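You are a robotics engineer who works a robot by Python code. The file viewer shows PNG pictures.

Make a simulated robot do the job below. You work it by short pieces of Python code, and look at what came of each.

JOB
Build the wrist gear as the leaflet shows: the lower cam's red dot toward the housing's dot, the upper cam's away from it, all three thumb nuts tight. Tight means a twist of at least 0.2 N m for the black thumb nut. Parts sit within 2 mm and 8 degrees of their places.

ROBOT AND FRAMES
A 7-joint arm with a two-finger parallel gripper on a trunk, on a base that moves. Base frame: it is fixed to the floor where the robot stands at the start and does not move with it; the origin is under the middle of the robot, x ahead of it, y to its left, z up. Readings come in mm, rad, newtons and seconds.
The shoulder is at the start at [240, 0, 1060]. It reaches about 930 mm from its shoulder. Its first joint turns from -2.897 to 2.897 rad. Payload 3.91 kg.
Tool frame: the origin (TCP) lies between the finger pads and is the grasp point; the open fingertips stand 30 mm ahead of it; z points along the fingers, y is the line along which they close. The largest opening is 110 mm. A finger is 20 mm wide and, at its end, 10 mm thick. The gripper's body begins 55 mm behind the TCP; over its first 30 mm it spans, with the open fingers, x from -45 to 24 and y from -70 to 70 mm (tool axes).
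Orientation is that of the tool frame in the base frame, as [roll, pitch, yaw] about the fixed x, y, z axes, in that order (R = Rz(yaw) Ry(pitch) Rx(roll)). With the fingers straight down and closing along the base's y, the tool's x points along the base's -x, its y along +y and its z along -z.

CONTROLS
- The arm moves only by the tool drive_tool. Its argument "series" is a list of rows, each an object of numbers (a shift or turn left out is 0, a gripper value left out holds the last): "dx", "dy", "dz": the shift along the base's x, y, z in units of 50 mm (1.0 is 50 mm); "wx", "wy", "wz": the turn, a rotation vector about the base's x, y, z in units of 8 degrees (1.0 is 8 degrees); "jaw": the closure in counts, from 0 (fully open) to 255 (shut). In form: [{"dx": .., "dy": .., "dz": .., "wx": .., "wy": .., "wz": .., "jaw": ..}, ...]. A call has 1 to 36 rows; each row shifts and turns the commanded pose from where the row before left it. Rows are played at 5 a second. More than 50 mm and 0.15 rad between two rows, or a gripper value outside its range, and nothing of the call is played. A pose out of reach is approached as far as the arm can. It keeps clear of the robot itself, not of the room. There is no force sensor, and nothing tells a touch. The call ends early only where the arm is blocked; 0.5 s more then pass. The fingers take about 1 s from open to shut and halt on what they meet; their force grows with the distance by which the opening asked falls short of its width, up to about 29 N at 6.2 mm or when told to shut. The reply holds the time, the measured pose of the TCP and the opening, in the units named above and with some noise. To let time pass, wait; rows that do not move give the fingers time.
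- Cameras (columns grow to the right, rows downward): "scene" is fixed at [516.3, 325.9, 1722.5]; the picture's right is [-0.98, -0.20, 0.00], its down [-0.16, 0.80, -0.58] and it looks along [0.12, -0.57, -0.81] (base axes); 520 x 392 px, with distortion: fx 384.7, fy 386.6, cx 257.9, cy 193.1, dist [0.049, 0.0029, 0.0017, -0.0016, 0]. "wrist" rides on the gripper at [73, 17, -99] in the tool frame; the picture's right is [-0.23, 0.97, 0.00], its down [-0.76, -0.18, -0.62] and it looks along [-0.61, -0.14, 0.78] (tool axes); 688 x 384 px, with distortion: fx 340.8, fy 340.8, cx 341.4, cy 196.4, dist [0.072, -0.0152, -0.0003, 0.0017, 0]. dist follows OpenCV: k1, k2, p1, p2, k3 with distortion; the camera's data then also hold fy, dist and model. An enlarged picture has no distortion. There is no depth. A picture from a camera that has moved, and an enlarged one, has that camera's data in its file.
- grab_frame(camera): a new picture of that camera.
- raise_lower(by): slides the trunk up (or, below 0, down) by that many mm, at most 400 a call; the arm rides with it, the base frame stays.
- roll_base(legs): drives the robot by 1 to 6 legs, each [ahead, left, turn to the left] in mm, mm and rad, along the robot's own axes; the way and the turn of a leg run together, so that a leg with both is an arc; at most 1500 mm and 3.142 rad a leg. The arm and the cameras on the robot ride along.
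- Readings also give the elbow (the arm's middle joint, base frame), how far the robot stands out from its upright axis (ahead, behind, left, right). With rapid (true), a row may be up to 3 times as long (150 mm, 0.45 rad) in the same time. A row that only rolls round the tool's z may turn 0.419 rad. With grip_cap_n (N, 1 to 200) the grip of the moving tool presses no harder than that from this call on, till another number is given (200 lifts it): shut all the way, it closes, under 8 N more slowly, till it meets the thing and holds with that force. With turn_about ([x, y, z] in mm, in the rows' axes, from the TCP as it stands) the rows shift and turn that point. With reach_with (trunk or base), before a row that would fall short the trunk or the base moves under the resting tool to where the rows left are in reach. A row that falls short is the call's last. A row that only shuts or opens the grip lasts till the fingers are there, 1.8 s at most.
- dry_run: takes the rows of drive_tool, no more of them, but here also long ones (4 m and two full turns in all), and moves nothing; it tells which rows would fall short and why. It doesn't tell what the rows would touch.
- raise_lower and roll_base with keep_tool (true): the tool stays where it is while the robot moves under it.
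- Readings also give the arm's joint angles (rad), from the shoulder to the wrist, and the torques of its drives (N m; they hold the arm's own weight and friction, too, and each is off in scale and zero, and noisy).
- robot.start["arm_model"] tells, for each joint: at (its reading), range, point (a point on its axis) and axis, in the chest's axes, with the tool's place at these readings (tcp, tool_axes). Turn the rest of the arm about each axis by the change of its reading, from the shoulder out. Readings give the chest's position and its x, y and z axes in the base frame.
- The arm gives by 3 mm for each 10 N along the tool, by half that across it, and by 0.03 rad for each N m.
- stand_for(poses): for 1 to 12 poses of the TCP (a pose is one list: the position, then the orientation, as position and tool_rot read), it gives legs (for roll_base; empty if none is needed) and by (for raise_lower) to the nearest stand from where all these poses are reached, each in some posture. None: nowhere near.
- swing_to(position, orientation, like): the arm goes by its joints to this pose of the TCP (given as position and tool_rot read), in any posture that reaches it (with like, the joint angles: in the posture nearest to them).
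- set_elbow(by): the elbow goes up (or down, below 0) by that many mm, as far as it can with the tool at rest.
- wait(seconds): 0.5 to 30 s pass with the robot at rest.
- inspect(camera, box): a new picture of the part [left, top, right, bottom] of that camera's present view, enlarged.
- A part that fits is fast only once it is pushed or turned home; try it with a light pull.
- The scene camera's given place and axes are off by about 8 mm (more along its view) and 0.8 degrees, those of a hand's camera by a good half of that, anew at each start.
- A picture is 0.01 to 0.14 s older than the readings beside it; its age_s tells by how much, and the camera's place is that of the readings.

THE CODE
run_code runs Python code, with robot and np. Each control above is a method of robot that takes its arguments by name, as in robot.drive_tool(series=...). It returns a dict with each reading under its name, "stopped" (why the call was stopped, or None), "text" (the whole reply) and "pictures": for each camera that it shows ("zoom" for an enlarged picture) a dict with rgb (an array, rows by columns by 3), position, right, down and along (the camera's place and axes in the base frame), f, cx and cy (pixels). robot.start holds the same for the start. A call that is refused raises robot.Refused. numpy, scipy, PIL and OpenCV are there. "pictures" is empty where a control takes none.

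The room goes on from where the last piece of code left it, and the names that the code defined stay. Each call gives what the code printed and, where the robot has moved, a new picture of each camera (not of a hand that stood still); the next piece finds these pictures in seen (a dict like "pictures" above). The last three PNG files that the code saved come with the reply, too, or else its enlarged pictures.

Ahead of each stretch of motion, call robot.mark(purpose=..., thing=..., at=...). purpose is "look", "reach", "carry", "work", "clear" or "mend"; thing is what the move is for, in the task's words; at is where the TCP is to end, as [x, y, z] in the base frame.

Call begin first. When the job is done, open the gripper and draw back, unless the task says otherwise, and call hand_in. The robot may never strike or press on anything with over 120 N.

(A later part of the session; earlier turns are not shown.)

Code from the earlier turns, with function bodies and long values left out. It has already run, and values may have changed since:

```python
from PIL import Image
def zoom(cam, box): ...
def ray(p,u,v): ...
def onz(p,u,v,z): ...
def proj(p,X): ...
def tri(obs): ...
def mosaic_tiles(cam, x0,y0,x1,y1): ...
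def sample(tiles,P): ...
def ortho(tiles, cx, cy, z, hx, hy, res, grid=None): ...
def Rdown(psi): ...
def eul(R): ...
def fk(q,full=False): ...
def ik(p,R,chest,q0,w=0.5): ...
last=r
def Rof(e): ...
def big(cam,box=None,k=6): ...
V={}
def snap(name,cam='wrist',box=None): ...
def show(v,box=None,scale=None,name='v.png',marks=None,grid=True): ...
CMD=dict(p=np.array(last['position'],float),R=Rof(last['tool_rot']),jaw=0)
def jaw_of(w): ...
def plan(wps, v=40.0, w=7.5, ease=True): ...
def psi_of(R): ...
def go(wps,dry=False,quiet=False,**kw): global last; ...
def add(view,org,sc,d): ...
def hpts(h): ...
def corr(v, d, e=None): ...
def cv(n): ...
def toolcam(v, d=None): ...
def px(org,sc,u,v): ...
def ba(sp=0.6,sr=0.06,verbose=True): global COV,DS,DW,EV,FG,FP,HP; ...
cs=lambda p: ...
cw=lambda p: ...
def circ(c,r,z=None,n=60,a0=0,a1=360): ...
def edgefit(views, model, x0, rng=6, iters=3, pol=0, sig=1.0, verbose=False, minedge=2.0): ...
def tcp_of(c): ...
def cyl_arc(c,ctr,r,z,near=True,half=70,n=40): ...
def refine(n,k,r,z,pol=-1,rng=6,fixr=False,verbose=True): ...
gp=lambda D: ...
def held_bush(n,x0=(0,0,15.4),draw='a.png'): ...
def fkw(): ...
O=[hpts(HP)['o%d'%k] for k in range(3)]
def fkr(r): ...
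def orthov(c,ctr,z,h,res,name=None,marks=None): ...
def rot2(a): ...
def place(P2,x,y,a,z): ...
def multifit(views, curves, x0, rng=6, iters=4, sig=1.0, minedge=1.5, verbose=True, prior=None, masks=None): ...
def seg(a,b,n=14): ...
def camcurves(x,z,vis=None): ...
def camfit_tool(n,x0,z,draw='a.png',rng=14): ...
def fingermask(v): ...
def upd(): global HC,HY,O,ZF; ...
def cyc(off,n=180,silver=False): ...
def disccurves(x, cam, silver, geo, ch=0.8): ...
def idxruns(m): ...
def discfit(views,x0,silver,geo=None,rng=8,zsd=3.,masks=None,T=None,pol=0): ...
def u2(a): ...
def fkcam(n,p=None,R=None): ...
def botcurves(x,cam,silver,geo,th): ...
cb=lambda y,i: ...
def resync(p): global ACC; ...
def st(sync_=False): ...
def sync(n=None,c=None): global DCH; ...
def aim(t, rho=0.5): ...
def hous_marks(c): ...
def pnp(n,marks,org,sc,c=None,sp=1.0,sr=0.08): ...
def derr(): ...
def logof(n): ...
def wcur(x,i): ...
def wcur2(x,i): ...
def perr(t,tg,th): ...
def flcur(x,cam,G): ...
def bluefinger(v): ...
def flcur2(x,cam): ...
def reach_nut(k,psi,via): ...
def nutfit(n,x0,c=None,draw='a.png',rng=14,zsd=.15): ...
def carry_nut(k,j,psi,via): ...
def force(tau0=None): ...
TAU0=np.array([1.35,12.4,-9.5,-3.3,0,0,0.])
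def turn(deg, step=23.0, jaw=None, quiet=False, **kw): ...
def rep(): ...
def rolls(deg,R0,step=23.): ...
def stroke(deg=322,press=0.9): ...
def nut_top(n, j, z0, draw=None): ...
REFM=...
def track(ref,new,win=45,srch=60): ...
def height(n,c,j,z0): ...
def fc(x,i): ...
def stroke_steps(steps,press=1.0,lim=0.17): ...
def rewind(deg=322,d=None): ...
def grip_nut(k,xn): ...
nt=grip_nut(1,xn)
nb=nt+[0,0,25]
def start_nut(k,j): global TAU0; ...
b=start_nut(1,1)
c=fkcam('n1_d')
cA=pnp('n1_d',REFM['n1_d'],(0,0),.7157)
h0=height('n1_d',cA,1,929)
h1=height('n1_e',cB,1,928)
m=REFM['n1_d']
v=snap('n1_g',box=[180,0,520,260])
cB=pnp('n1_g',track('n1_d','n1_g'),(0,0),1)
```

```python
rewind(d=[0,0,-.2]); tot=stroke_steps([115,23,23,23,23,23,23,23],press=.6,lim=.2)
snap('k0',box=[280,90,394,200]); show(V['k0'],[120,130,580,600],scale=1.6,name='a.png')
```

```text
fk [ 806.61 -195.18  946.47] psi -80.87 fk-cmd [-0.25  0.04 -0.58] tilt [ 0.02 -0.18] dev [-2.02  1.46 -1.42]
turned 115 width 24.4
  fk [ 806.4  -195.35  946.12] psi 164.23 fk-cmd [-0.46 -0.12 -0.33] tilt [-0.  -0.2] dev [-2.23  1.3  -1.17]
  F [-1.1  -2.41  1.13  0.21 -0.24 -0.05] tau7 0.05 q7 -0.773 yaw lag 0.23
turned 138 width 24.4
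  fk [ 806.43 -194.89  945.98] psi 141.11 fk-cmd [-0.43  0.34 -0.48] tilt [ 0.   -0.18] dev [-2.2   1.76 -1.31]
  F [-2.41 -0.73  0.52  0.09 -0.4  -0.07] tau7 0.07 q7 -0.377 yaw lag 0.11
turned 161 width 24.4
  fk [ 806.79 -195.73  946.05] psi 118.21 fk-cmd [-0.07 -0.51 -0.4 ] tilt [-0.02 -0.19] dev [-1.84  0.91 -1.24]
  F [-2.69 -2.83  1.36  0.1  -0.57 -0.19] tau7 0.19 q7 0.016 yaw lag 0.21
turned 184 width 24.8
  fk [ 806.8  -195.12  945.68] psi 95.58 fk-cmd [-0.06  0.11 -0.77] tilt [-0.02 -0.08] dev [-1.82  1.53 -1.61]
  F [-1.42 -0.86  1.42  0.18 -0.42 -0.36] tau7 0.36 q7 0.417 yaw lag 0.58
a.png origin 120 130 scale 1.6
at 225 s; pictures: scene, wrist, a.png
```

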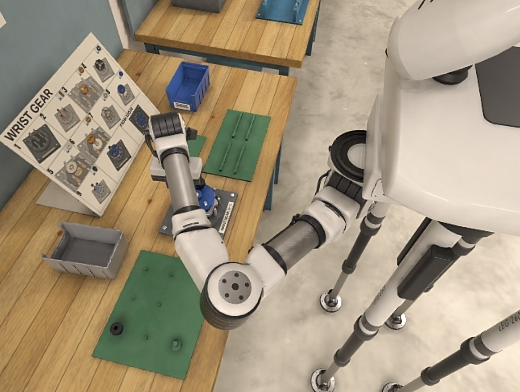

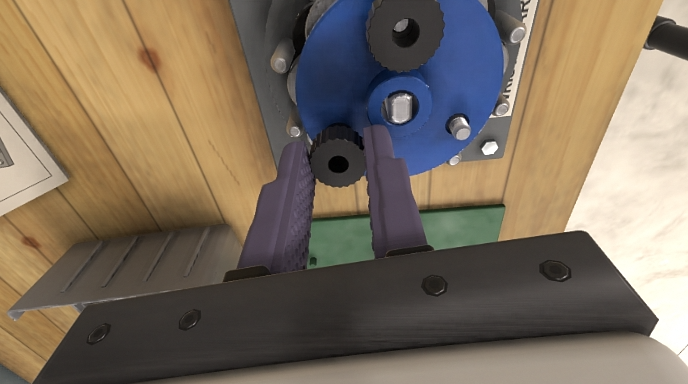

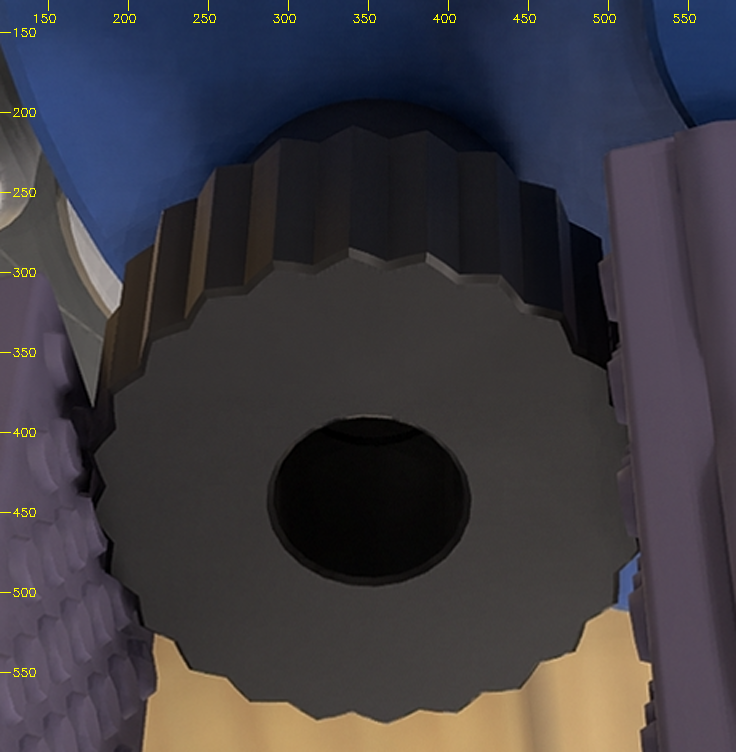

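```python
turn(-6,quiet=True); rep(); print(last['width'])
snap('k1',box=[280,90,394,200])
Image.fromarray(np.hstack([show(V[k],[120,130,580,600],scale=1.6,name=None) for k in ('k0','k1')])).save('a.png')
```

```text
fk [ 806.6  -195.63  945.39] psi 89.56 fk-cmd [-0.26 -0.4  -1.06] tilt [-0.15 -0.01] dev [-2.02  1.01 -1.9 ]
  F [-3.14  0.06  1.57  0.06 -0.59 -0.26] tau7 0.26 q7 0.52 yaw lag 0.56
25.2
at 225 s; pictures: scene, wrist, a.png
```

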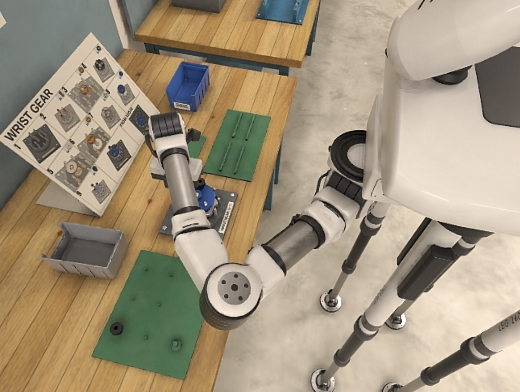

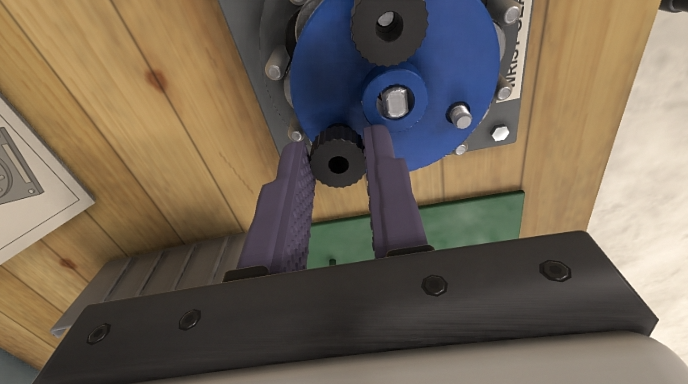

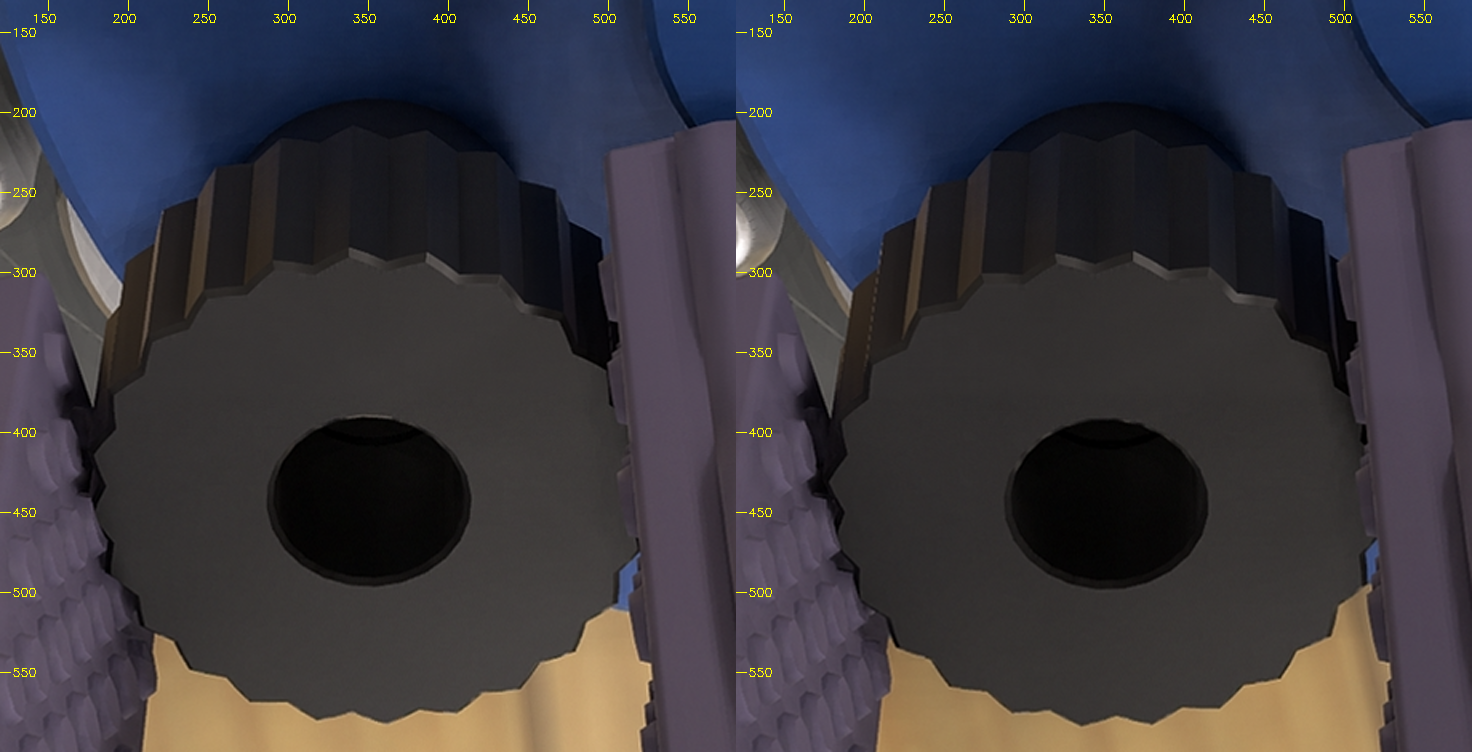

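```python
p,R=st(True)
robot.mark(purpose='clear', thing='black thumb nut 2', at=[p[0],p[1],966])
r=go([dict(open=40),dict(p=[p[0],p[1],966],v=21)],quiet=True); st(True)
xn=reach_nut(2,200,[dict(p=[822,-100,966],psi=122,w=8.3)])
```

```text
fk [ 806.6  -195.63  945.39] psi 89.56 fk-cmd [-0.26 -0.4  -1.06] tilt [-0.15 -0.01] dev [-2.02  1.01 -1.9 ]
  fk [ 808.86 -196.28  966.72] psi 89.05 fk-cmd [ 2.26 -0.65  0.72] tilt [-0.2  -0.02] dev [ 0.23  0.37 -1.18]
t 230.0 rows 16 cmd [860.78 126.63 880.47] psi -160.00 meas-cmd [-0.4  1.5  0.8] rot err [-0.03 -0.01 -0.18] width 40.2
  q [-1.422, 1.642, 1.574, 1.562, 1.499, 1.566, -0.489] tau [1.35, 17.87, -10.43, -1.43, -0.04, -0.01, 0.05] chest [310.4, -204.6, 1059.0]
  fk [859.43 129.28 880.65] psi -159.97 fk-cmd [-1.35  2.64  0.19] tilt [-0.05 -0.12] dev [-1.12  3.01 -1.  ]
fit [860.2  127.54 851.15] n 87 med px 0.31
a.png origin 103 66 scale 1.5
in tool [ 0.08   1.852 29.511]
at 230 s; pictures: scene, wrist, a.png
```

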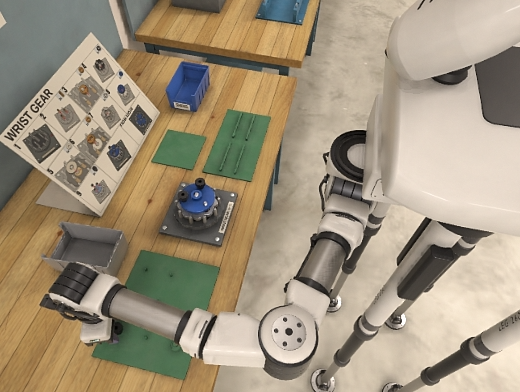

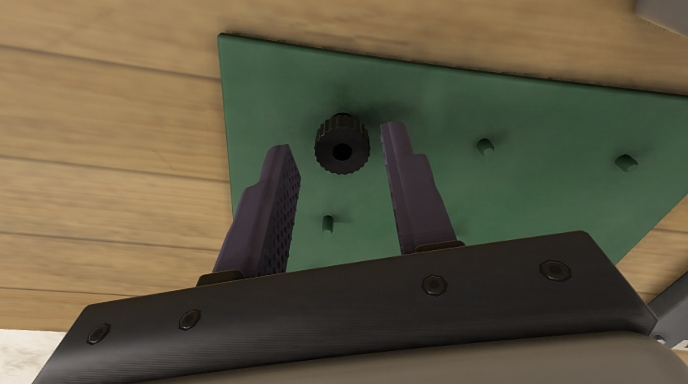

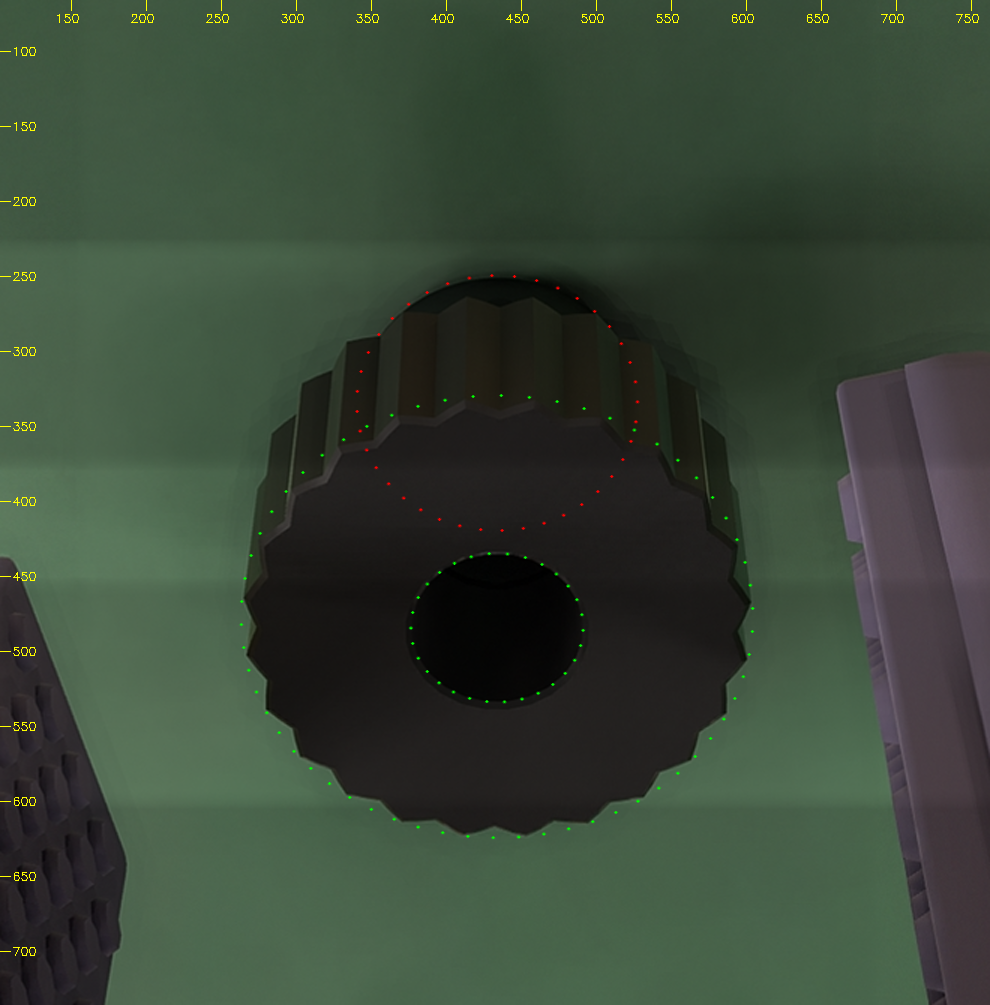

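```python
robot.mark(purpose='reach', thing='black thumb nut 3', at=[860,128,872.4])
nt=grip_nut(2,xn); print(last['width'])
```

```text
t 231.4 rows 3 cmd [859.87 128.24 872.35] psi -160.00 meas-cmd [ 0.7 -1.7 -0.2] rot err [-0.03 -0.01 -0.23] width 24.9
  q [-1.421, 1.632, 1.587, 1.567, 1.51, 1.555, -0.492] tau [1.48, 18.78, -10.91, -1.22, -0.16, 0.0, 0.0] chest [310.2, -204.6, 1059.0]
  fk [859.26 127.87 871.44] psi -160.10 fk-cmd [-0.61 -0.37 -0.9 ] tilt [0.03 0.  ] dev [-1.73  2.64 -1.9 ]
fit [860.32 127.83 851.14] n 78 med px 0.14
b.png origin 21 9 scale 1.5
in tool [ 0.981  0.412 20.296]
24.9
at 231 s; pictures: scene, wrist, b.png
```

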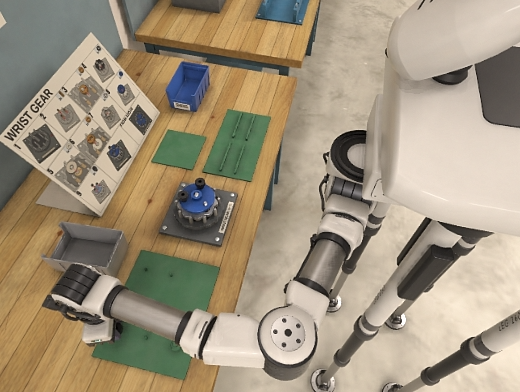

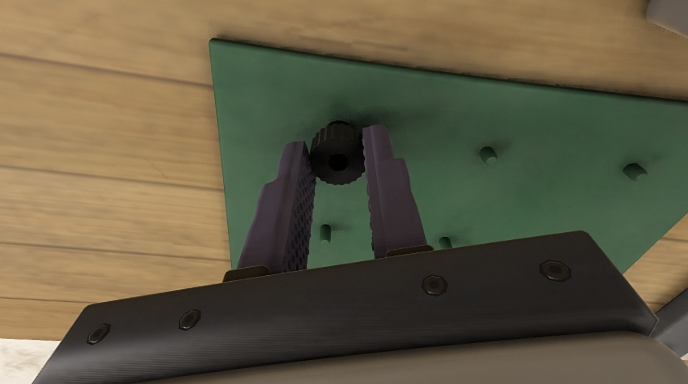

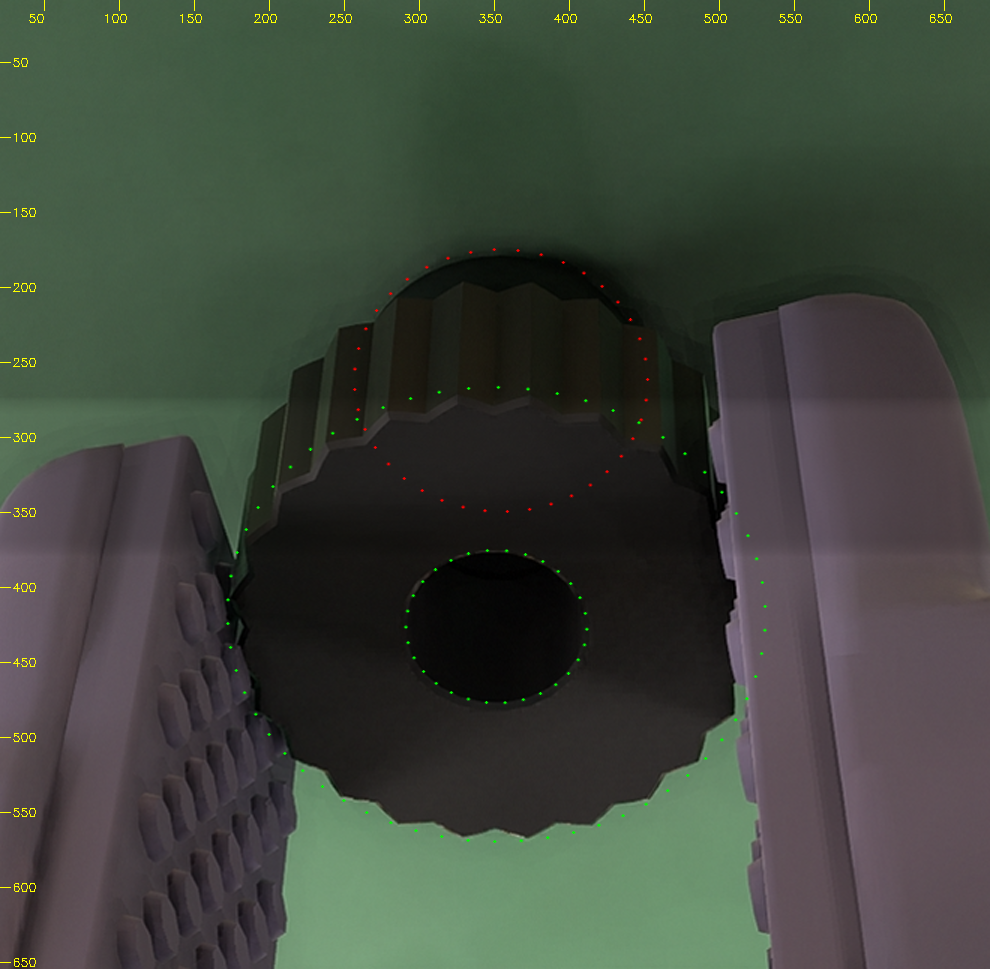

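```python
assert 23.5<last['width']<26 and abs(nt[0])<1.3
carry_nut(2,2,276,[dict(p=[822,10,932],psi=228,w=8.3),dict(p=[772,-125,970],psi=260,w=8.3)])
```

```text
t 234.4 rows 13 cmd [ 748.33 -193.42  958.61] psi -84.00 meas-cmd [ 1.  -3.1  1.1] rot err [-0.15 -0.22  0.09] width 24.9
  q [-1.264, 1.958, 1.407, 2.316, 1.178, 1.422, -2.735] tau [0.73, 11.38, -9.2, -3.81, 0.02, -0.01, 0.07] chest [309.4, -204.5, 1061.4]
  fk [ 748.3  -195.86  958.38] psi -83.73 fk-cmd [-0.03 -2.44 -0.23] tilt [-0.12 -0.15] dev [-1.76  0.2  -2.13]
fit [ 748.5  -194.9   938.08] n 84 med px 0.21
in tool [ 0.981  0.252 20.298]
a.png origin 0 0 scale 0.7157
  part err [-0.94 -0.99] bottom 913.1
at 234 s; pictures: scene, wrist, a.png
```

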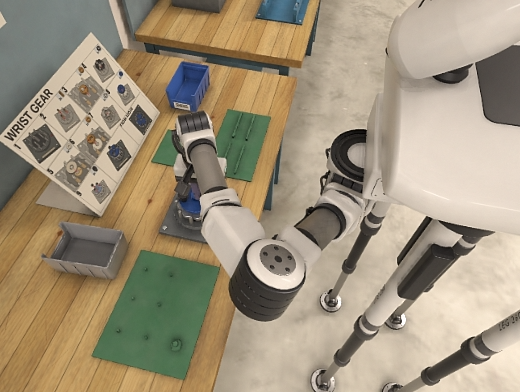

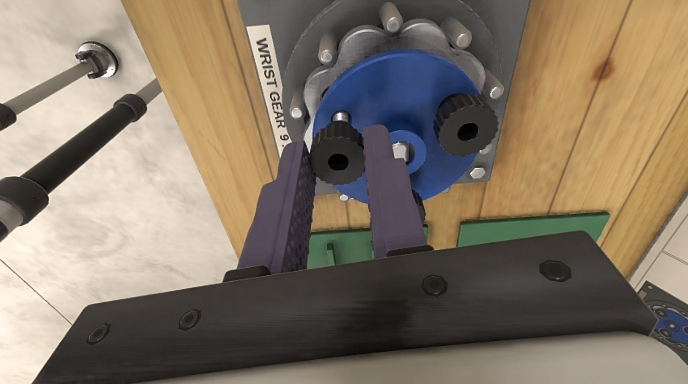

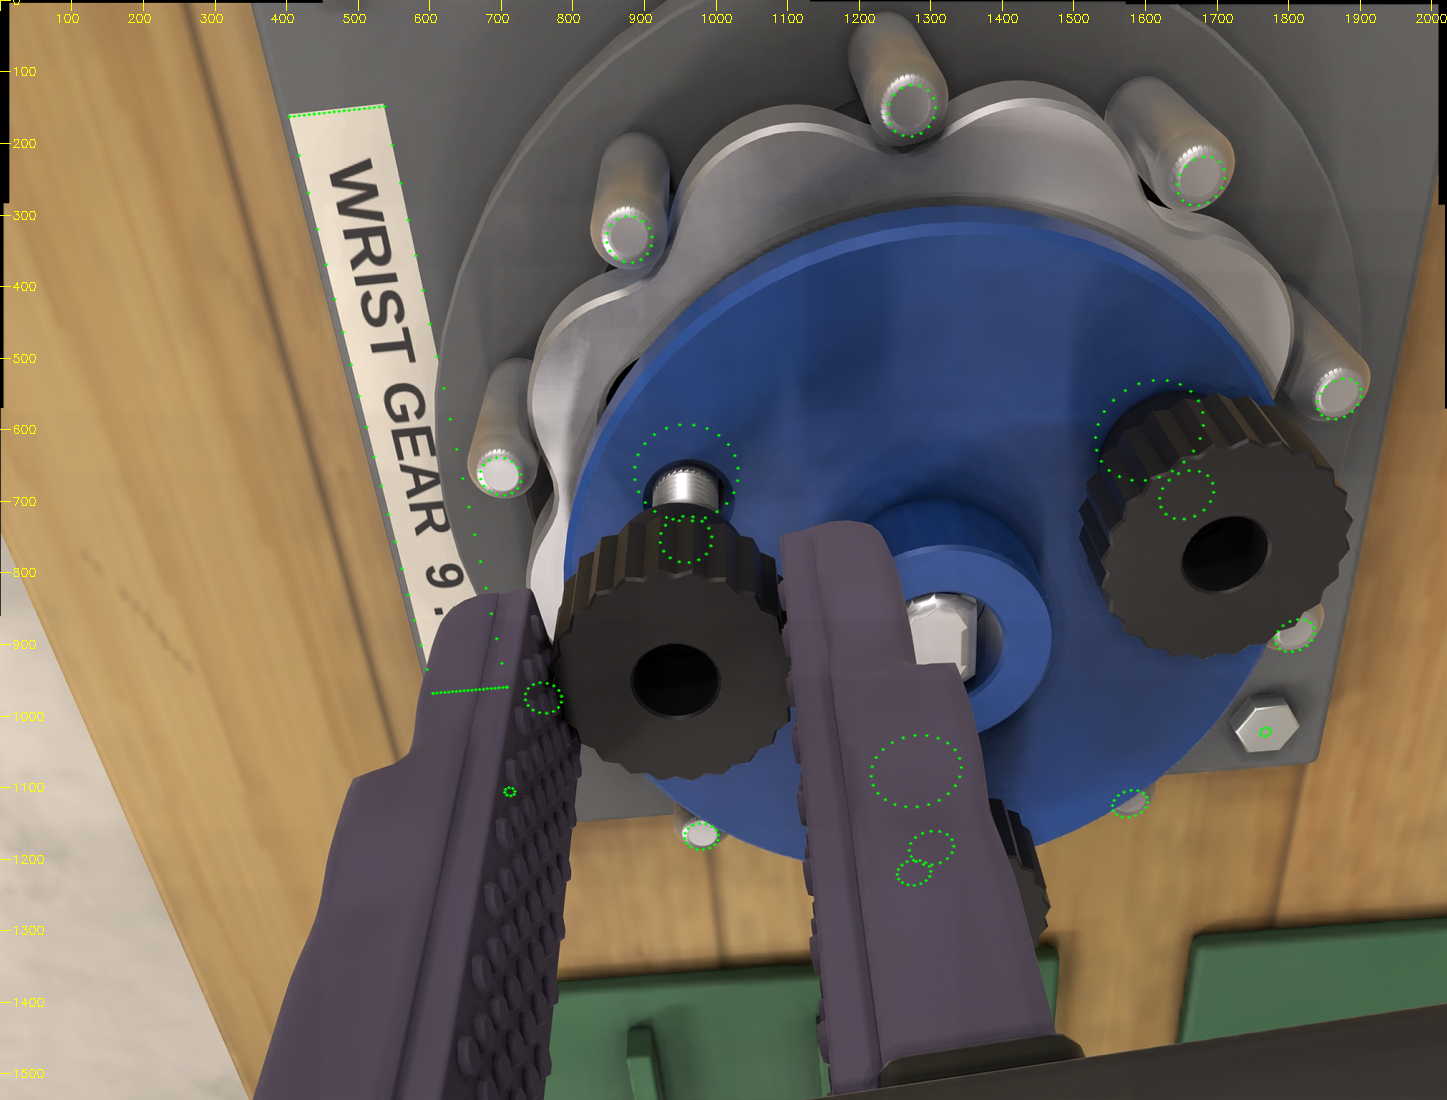

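```python
mk=dict(r5=(910,106),r4=(1200,174),r3=(1340,393),r6=(628,236),r7=(500,474),r9=(702,834),bpm=(1267,728))
c=pnp('n2_c',mk,(0,0),.7157)
show(V['n2_c'],name='a.png',marks=hous_marks(c),scale=.7157)
p,R=sync(c=c); nb=nt+[0,0,25]; perr(nb,O[2],0)
```

```text
pnp [ 0.12 -0.42  0.02 -0.01 -0.03 -0.18] res [0.7 1.6 0.5 0.6 0.4 0.2 0.1]
a.png origin 0 0 scale 0.7157
true [ 748.23 -196.26  958.4 ] psi -83.91 tilt [-0.13 -0.19] true-cmd [-0.07 -0.4   0.02] true-fk [-0.07 -0.4   0.02]
  part err [-1.02 -1.39] bottom 913.1
at 234 s; pictures: a.png
```

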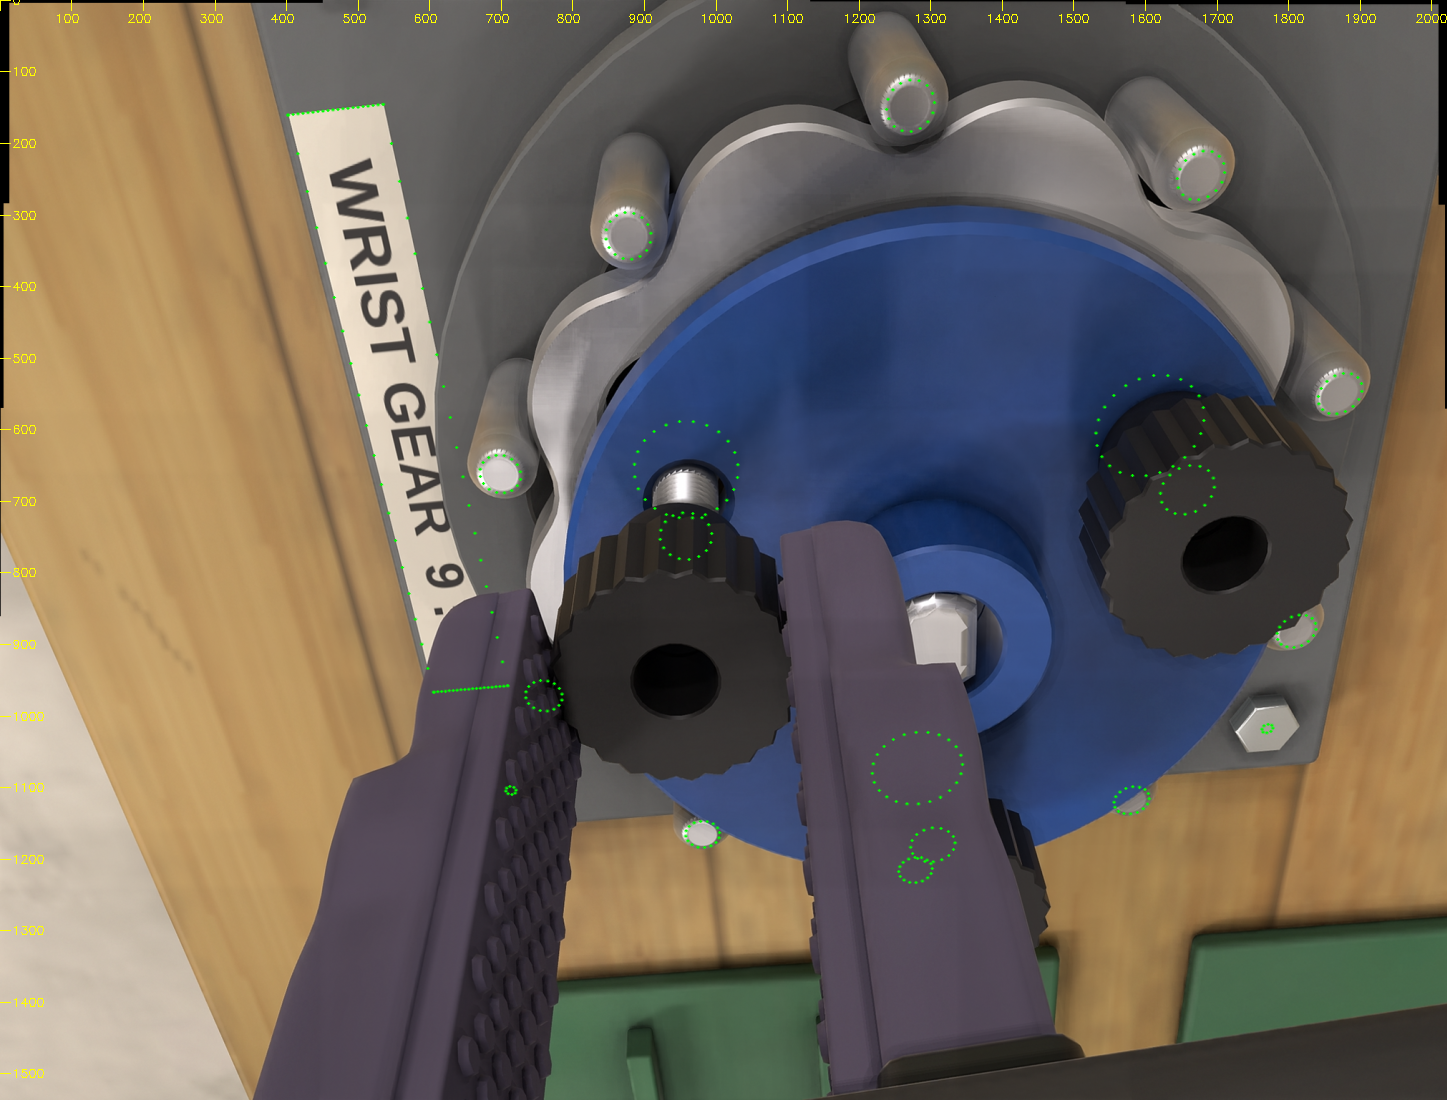

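```python
b=start_nut(2,2); print(b)
```

```text
part err [-1.02 -1.39] bottom 913.1
t 235.0 rows 2 cmd [ 748.78 -195.49  956.1 ] psi -84.00 meas-cmd [0.4 0.1 0.8] rot err [-0.14 -0.28  0.09] width 24.9
  q [-1.265, 1.955, 1.412, 2.316, 1.183, 1.421, -2.731] tau [1.81, 11.47, -8.92, -3.98, 0.0, 0.07, 0.0] chest [309.3, -204.4, 1061.4]
  fk [ 748.63 -195.11  956.59] psi -83.84 fk-cmd [-0.16  0.38  0.49] tilt [-0.11 -0.13] dev [-1.99  0.19 -1.61]
  part err [-0.63 -0.24] bottom 911.3
t 236.2 rows 5 cmd [ 748.88 -195.02  948.3 ] psi -84.00 meas-cmd [ 0.2 -0.1  5.1] rot err [-0.09 -0.27  0.09] width 24.4
  q [-1.258, 1.953, 1.428, 2.318, 1.197, 1.414, -2.735] tau [3.02, 10.33, -6.23, -2.0, -0.32, -0.88, -0.07] chest [309.8, -205.2, 1061.3]
  fk [ 749.55 -195.28  951.24] psi -83.90 fk-cmd [ 0.66 -0.26  2.94] tilt [ 0.11 -0.13] dev [-1.33 -0.07  1.33]
  F [  0.04  -4.24 -11.13  -0.02  -0.15   0.07] tau7 -0.07 q7 -2.735 yaw lag 0.10
  part err [ 0.29 -0.23] bottom 905.9
905.9455063576822
at 236 s; pictures: scene, wrist
```

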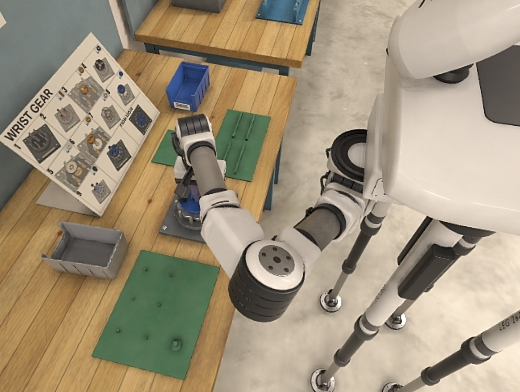

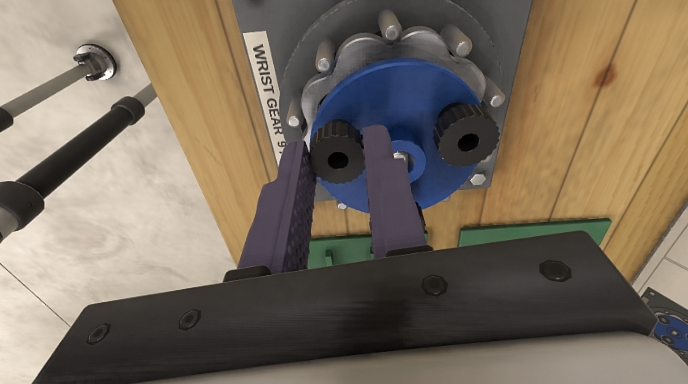

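```python
assert 904<b<906.5
turn(-322); rep(); perr(nb,O[2],0)
v=snap('n2_d',box=[180,0,520,260]); show(v,name='a.png',marks=hous_marks(fkcam('n2_d')),scale=.7157)
```

```text
t 239.5 rows 14 cmd [ 748.88 -195.02  948.3 ] psi -46.00 meas-cmd [ 1.  -0.2  3.2] rot err [-0.02 -0.15  0.13] width 24.7
  q [-1.194, 1.644, 1.302, 2.316, 1.335, 1.716, 2.793] tau [1.63, 11.61, -7.79, -2.14, -0.11, -0.12, 0.05] chest [310.0, -205.5, 1059.8]
  fk [ 749.98 -194.58  950.49] psi -45.84 fk-cmd [1.09 0.43 2.19] tilt [ 0.04 -0.13] dev [-0.9   0.62  0.58]
  F [-3.71 -0.63 -4.06  0.01 -0.69 -0.05] tau7 0.05 q7 2.793 yaw lag 0.16
  part err [0.02 0.38] bottom 905.2
a.png origin 0 0 scale 0.7157
at 239 s; pictures: scene, wrist, a.png
```

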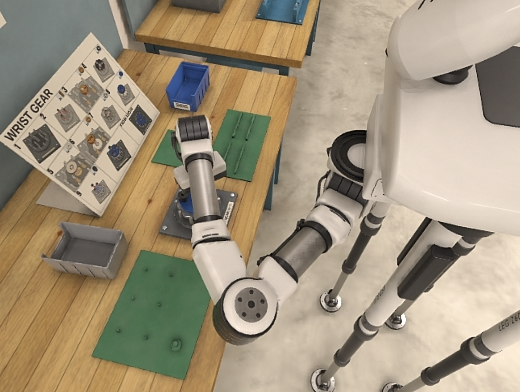

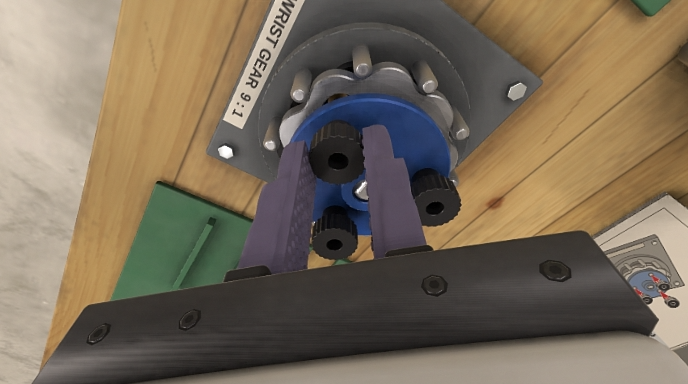

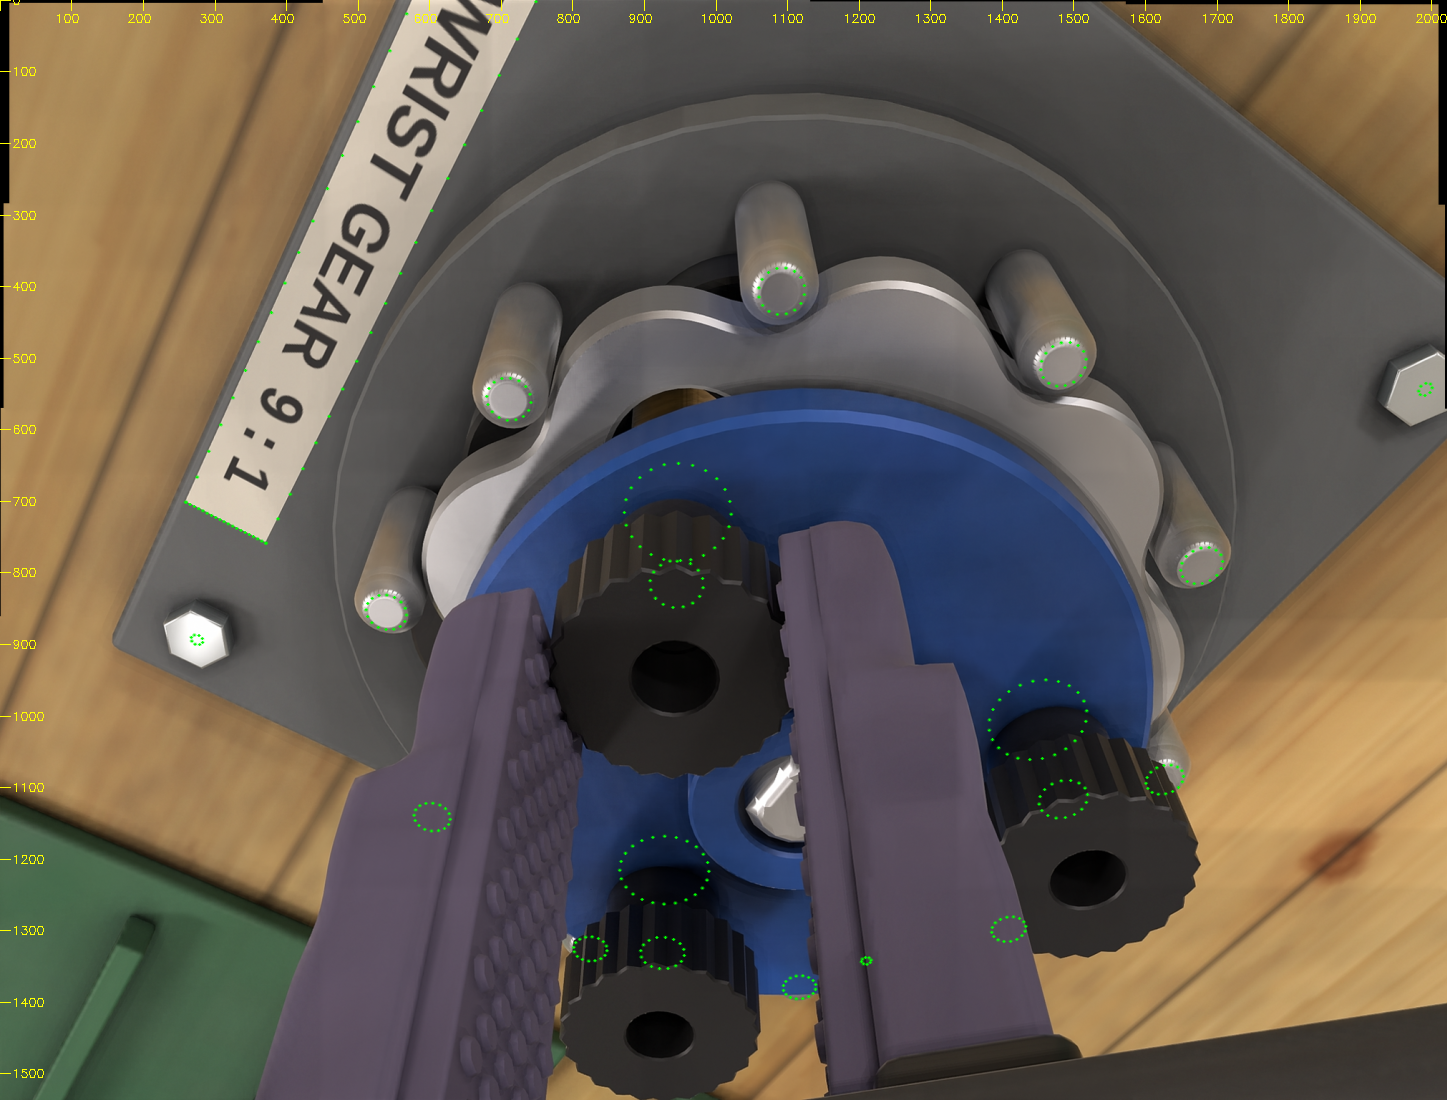

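```python
mk=dict(r6=(781,291),r5=(1062,364),r4=(1203,563),r7=(508,399),r8=(385,611),bmm=(197,639))
REFM['n2_d']=mk
c=pnp('n2_d',mk,(0,0),.7157); height('n2_d',c,2,929.3)
p,R=rewind()
snap('n2_e',box=[180,0,520,260]); 
try:
    c=pnp('n2_e',track('n2_c','n2_e') if 'n2_c' in REFM else track('n2_d','n2_e'),(0,0),1); height('n2_e',c,2,929.3)
except Exception as e: print('err',e)
show(V['n2_e'],name='a.png',marks=hous_marks(cv('n2_e')),scale=.7157)
```

```text
pnp [ 0.11  0.09 -0.07 -0.03 -0.   -0.05] res [1.  1.1 2.3 0.6 1.1 0.4]
fit [ 749.58 -193.93  929.3 ] n 84 med px 0.06
  nut top by sight 929.21 side [-0.06 -0.03] tcp [ 750.02 -194.59  950.46] in tool [ 0.77  0.09 21.25]
  fk [ 749.05 -196.21  949.13] psi -83.85 fk-cmd [ 0.17 -1.2   0.83] tilt [ 0.05 -0.14] dev [-1.82 -1.01 -0.78]
err operands could not be broadcast together with shapes (0,) (3,) 
a.png origin 0 0 scale 0.7157
at 244 s; pictures: scene, wrist, a.png
```

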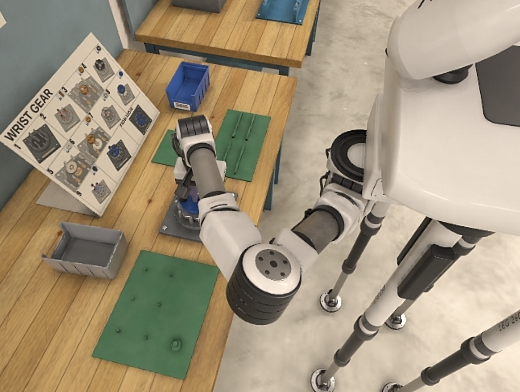

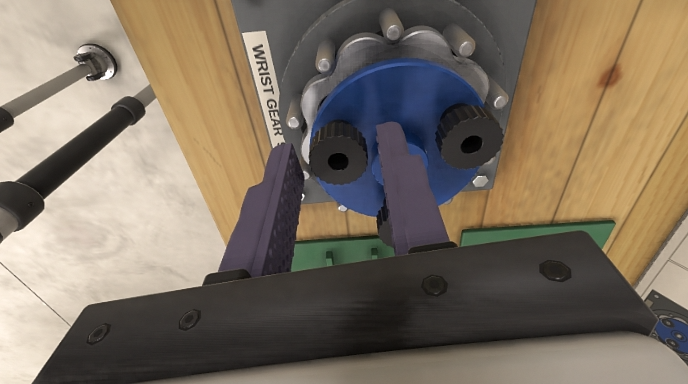

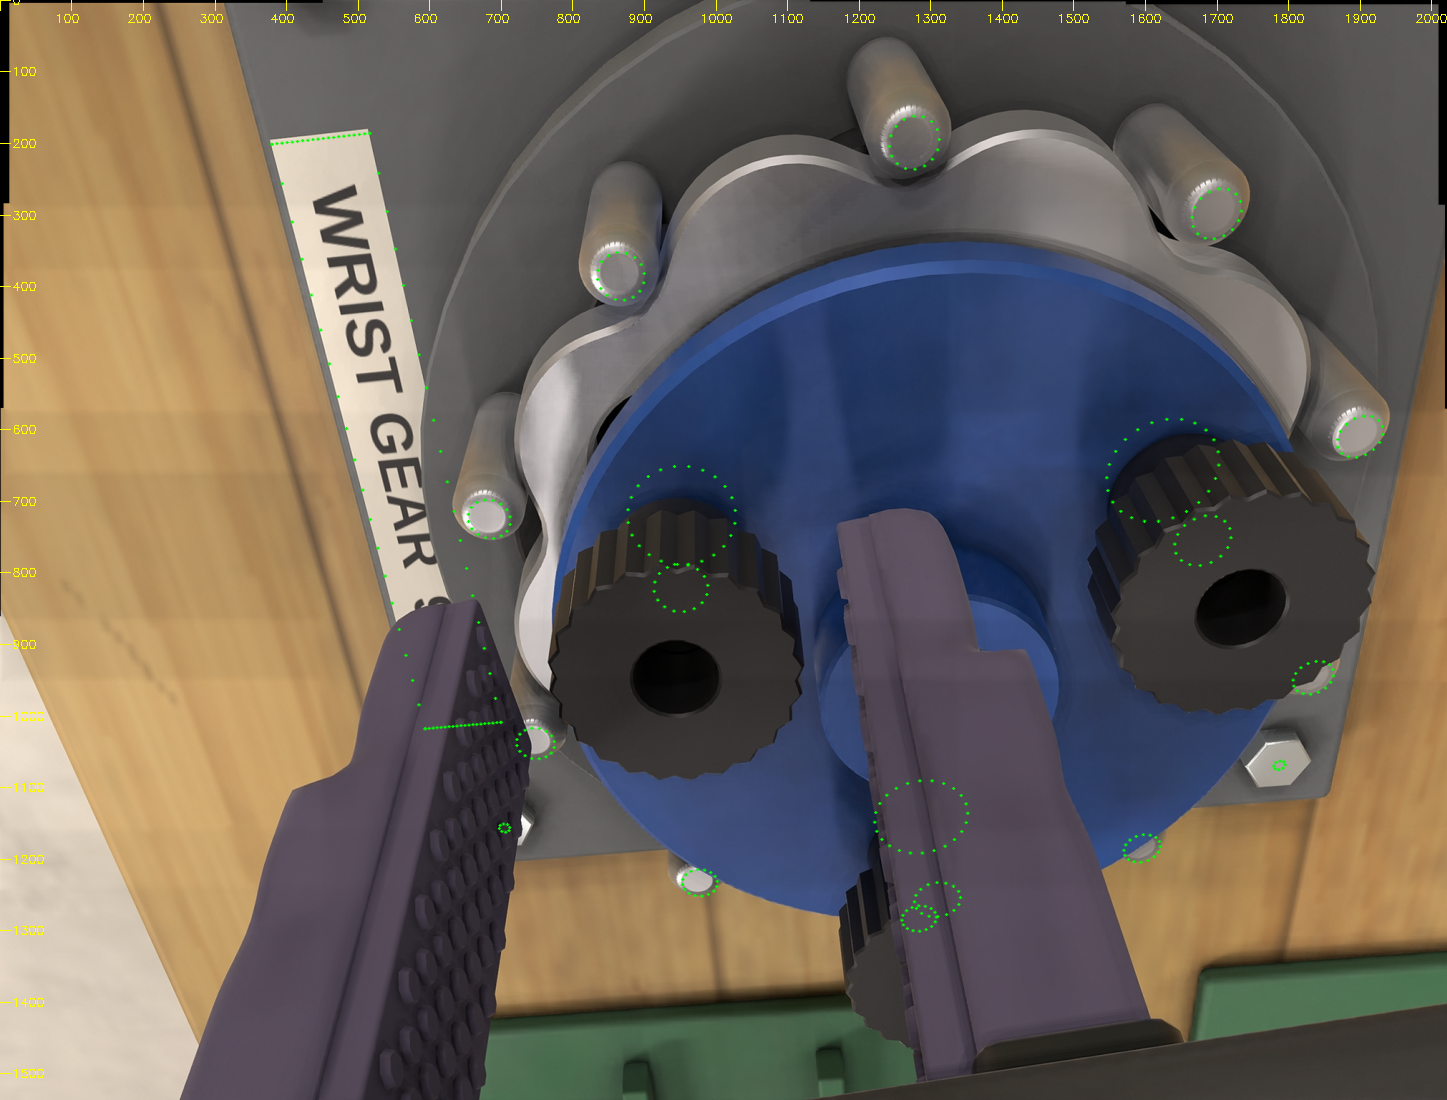

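```python
go([dict(p=CMD['p']+[.3,1.1,0],open=0)],quiet=True); p0,R0=st()
go([dict(p=CMD['p']+[0,0,-1.0])]+rolls(-322,CMD['R'])); p,R=rep(); print('sank',p0[2]-p[2])
snap('n2_f',box=[180,0,520,260]); c=pnp('n2_f',track('n2_d','n2_f'),(0,0),1); height('n2_f',c,2,928.1)
```

```text
fk [ 749.39 -193.7   947.83] psi -83.74 fk-cmd [ 0.21  0.22 -0.46] tilt [ 0.07 -0.06] dev [-1.78  0.41 -2.08]
t 248.1 rows 15 cmd [ 749.18 -193.92  947.3 ] psi -46.00 meas-cmd [ 0.5 -0.5  0.3] rot err [ 0.11  0.06 -0.04] width 24.7
  q [-1.194, 1.644, 1.307, 2.316, 1.335, 1.717, 2.796] tau [1.22, 12.59, -9.44, -3.5, 0.73, -0.15, 0.08] chest [309.6, -205.2, 1058.1]
  fk [ 749.38 -194.07  947.24] psi -45.99 fk-cmd [ 0.2  -0.16 -0.06] tilt [0.19 0.16] dev [-1.79  0.03 -1.68]
  F [-0.47  0.7   0.15  0.06 -0.81 -0.08] tau7 0.08 q7 2.796 yaw lag 0.01
sank 0.597606597862864
pnp [ 0.37  0.24 -0.18 -0.02 -0.   -0.16] res [1.  1.1 2.9 0.7 1.1 0.8]
fit [ 749.69 -193.97  928.1 ] n 84 med px 0.10
  nut top by sight 928.15 side [0. 0.] tcp [ 749.56 -193.98  947.08] in tool [-0.13  0.1  18.93]
at 248 s; pictures: scene, wrist, 1246_zoom.png, 1247_zoom.png, 1248_zoom.png
```

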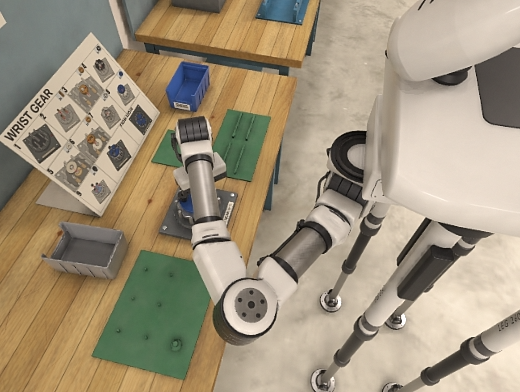

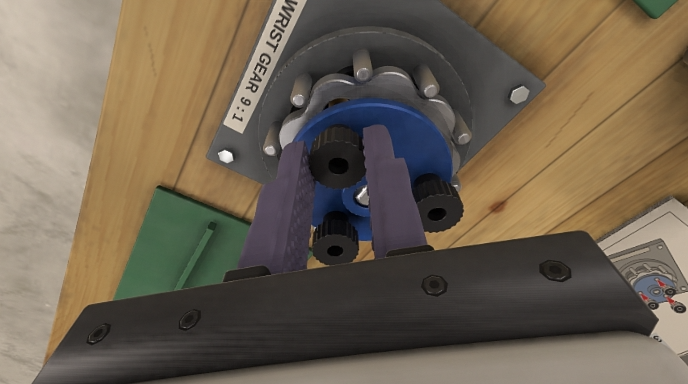

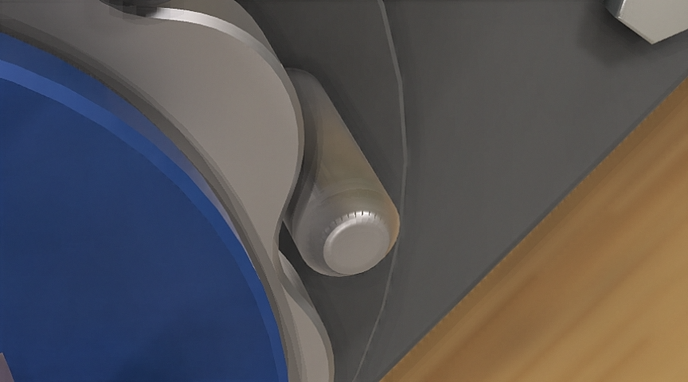

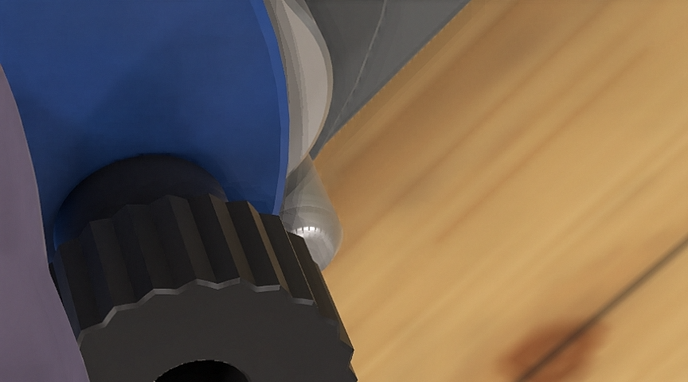

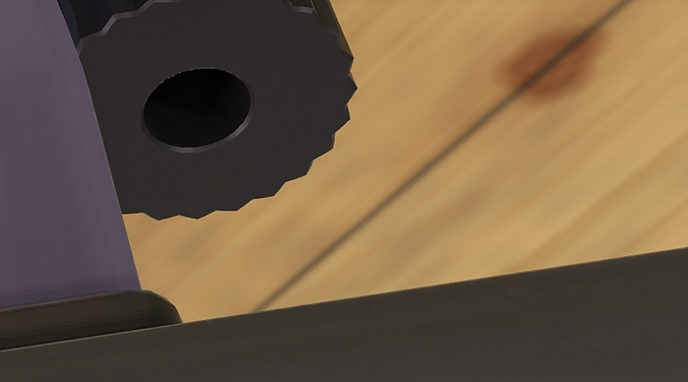

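```python
rewind(d=[0,0,.6]); stroke(press=1.1)
snap('n2_g',box=[180,0,520,260]); c=pnp('n2_g',track('n2_d','n2_g'),(0,0),1); z=height('n2_g',c,2,927.0)
assert z<927.5 and abs(last['joint torques'][6])<.17
rewind(d=[0,0,.4]); stroke(press=1.1)
snap('n2_h',box=[180,0,520,260]); c=pnp('n2_h',track('n2_d','n2_h'),(0,0),1); z=height('n2_h',c,2,925.9)
show(V['n2_h'],name='a.png',scale=.7157)
```

```text
fk [ 750.03 -194.67  948.95] psi -83.59 fk-cmd [ 0.85 -0.75  1.05] tilt [ 0.02 -0.14] dev [-1.14 -0.56 -0.57]
t 256.6 rows 15 cmd [ 749.18 -193.92  946.8 ] psi -46.00 meas-cmd [ 0.4 -0.3 -0.3] rot err [ 0.11  0.05 -0.33] width 25.2
  q [-1.19, 1.628, 1.306, 2.318, 1.344, 1.726, 2.796] tau [1.37, 12.33, -9.37, -2.52, -0.06, 0.08, 0.02] chest [309.9, -204.7, 1059.4]
  fk [ 749.2  -194.98  946.52] psi -46.26 fk-cmd [ 0.01 -1.07 -0.27] tilt [0.03 0.18] dev [-1.98 -0.88 -1.89]
  F [-4.12  0.15  1.14  0.04 -0.73 -0.02] tau7 0.02 q7 2.796 yaw lag -0.26
  sank 2.19
pnp [ 0.7   0.7  -0.17 -0.02 -0.02 -0.03] res [1.  1.2 2.5 0.7 1.1 0.2]
fit [ 749.66 -193.94  927.  ] n 83 med px 0.11
  nut top by sight 926.99 side [-0.01 -0.  ] tcp [ 749.9  -194.34  946.39] in tool [ 0.4   0.13 19.4 ]
  fk [ 749.4  -193.26  947.78] psi -83.75 fk-cmd [0.22 0.66 0.58] tilt [-0.03  0.01] dev [-1.77  0.85 -1.03]
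t 264.9 rows 15 cmd [ 749.18 -193.92  946.1 ] psi -46.00 meas-cmd [-0.1  0.   1.8] rot err [ 0.1   0.14 -0.1 ] width 24.6
  q [-1.19, 1.63, 1.309, 2.316, 1.344, 1.724, 2.796] tau [2.47, 12.14, -8.91, -3.34, 0.53, -0.67, 0.06] chest [309.9, -205.3, 1060.8]
  fk [ 749.72 -194.7   947.41] psi -46.14 fk-cmd [ 0.53 -0.79  1.31] tilt [0.07 0.26] dev [-1.46 -0.6  -0.3 ]
  F [ 0.69 -2.62 -1.64  0.18 -0.61 -0.06] tau7 0.06 q7 2.796 yaw lag -0.14
  sank 0.27
pnp [ 0.03  0.71 -1.04  0.   -0.01 -0.09] res [1.  1.1 2.9 0.8 1.  0.3]
fit [ 749.69 -193.97  925.9 ] n 84 med px 0.14
  nut top by sight 925.94 side [0. 0.] tcp [ 749.65 -194.05  946.37] in tool [-0.02  0.14 20.43]
a.png origin 0 0 scale 0.7157
at 265 s; pictures: scene, wrist, a.png
```

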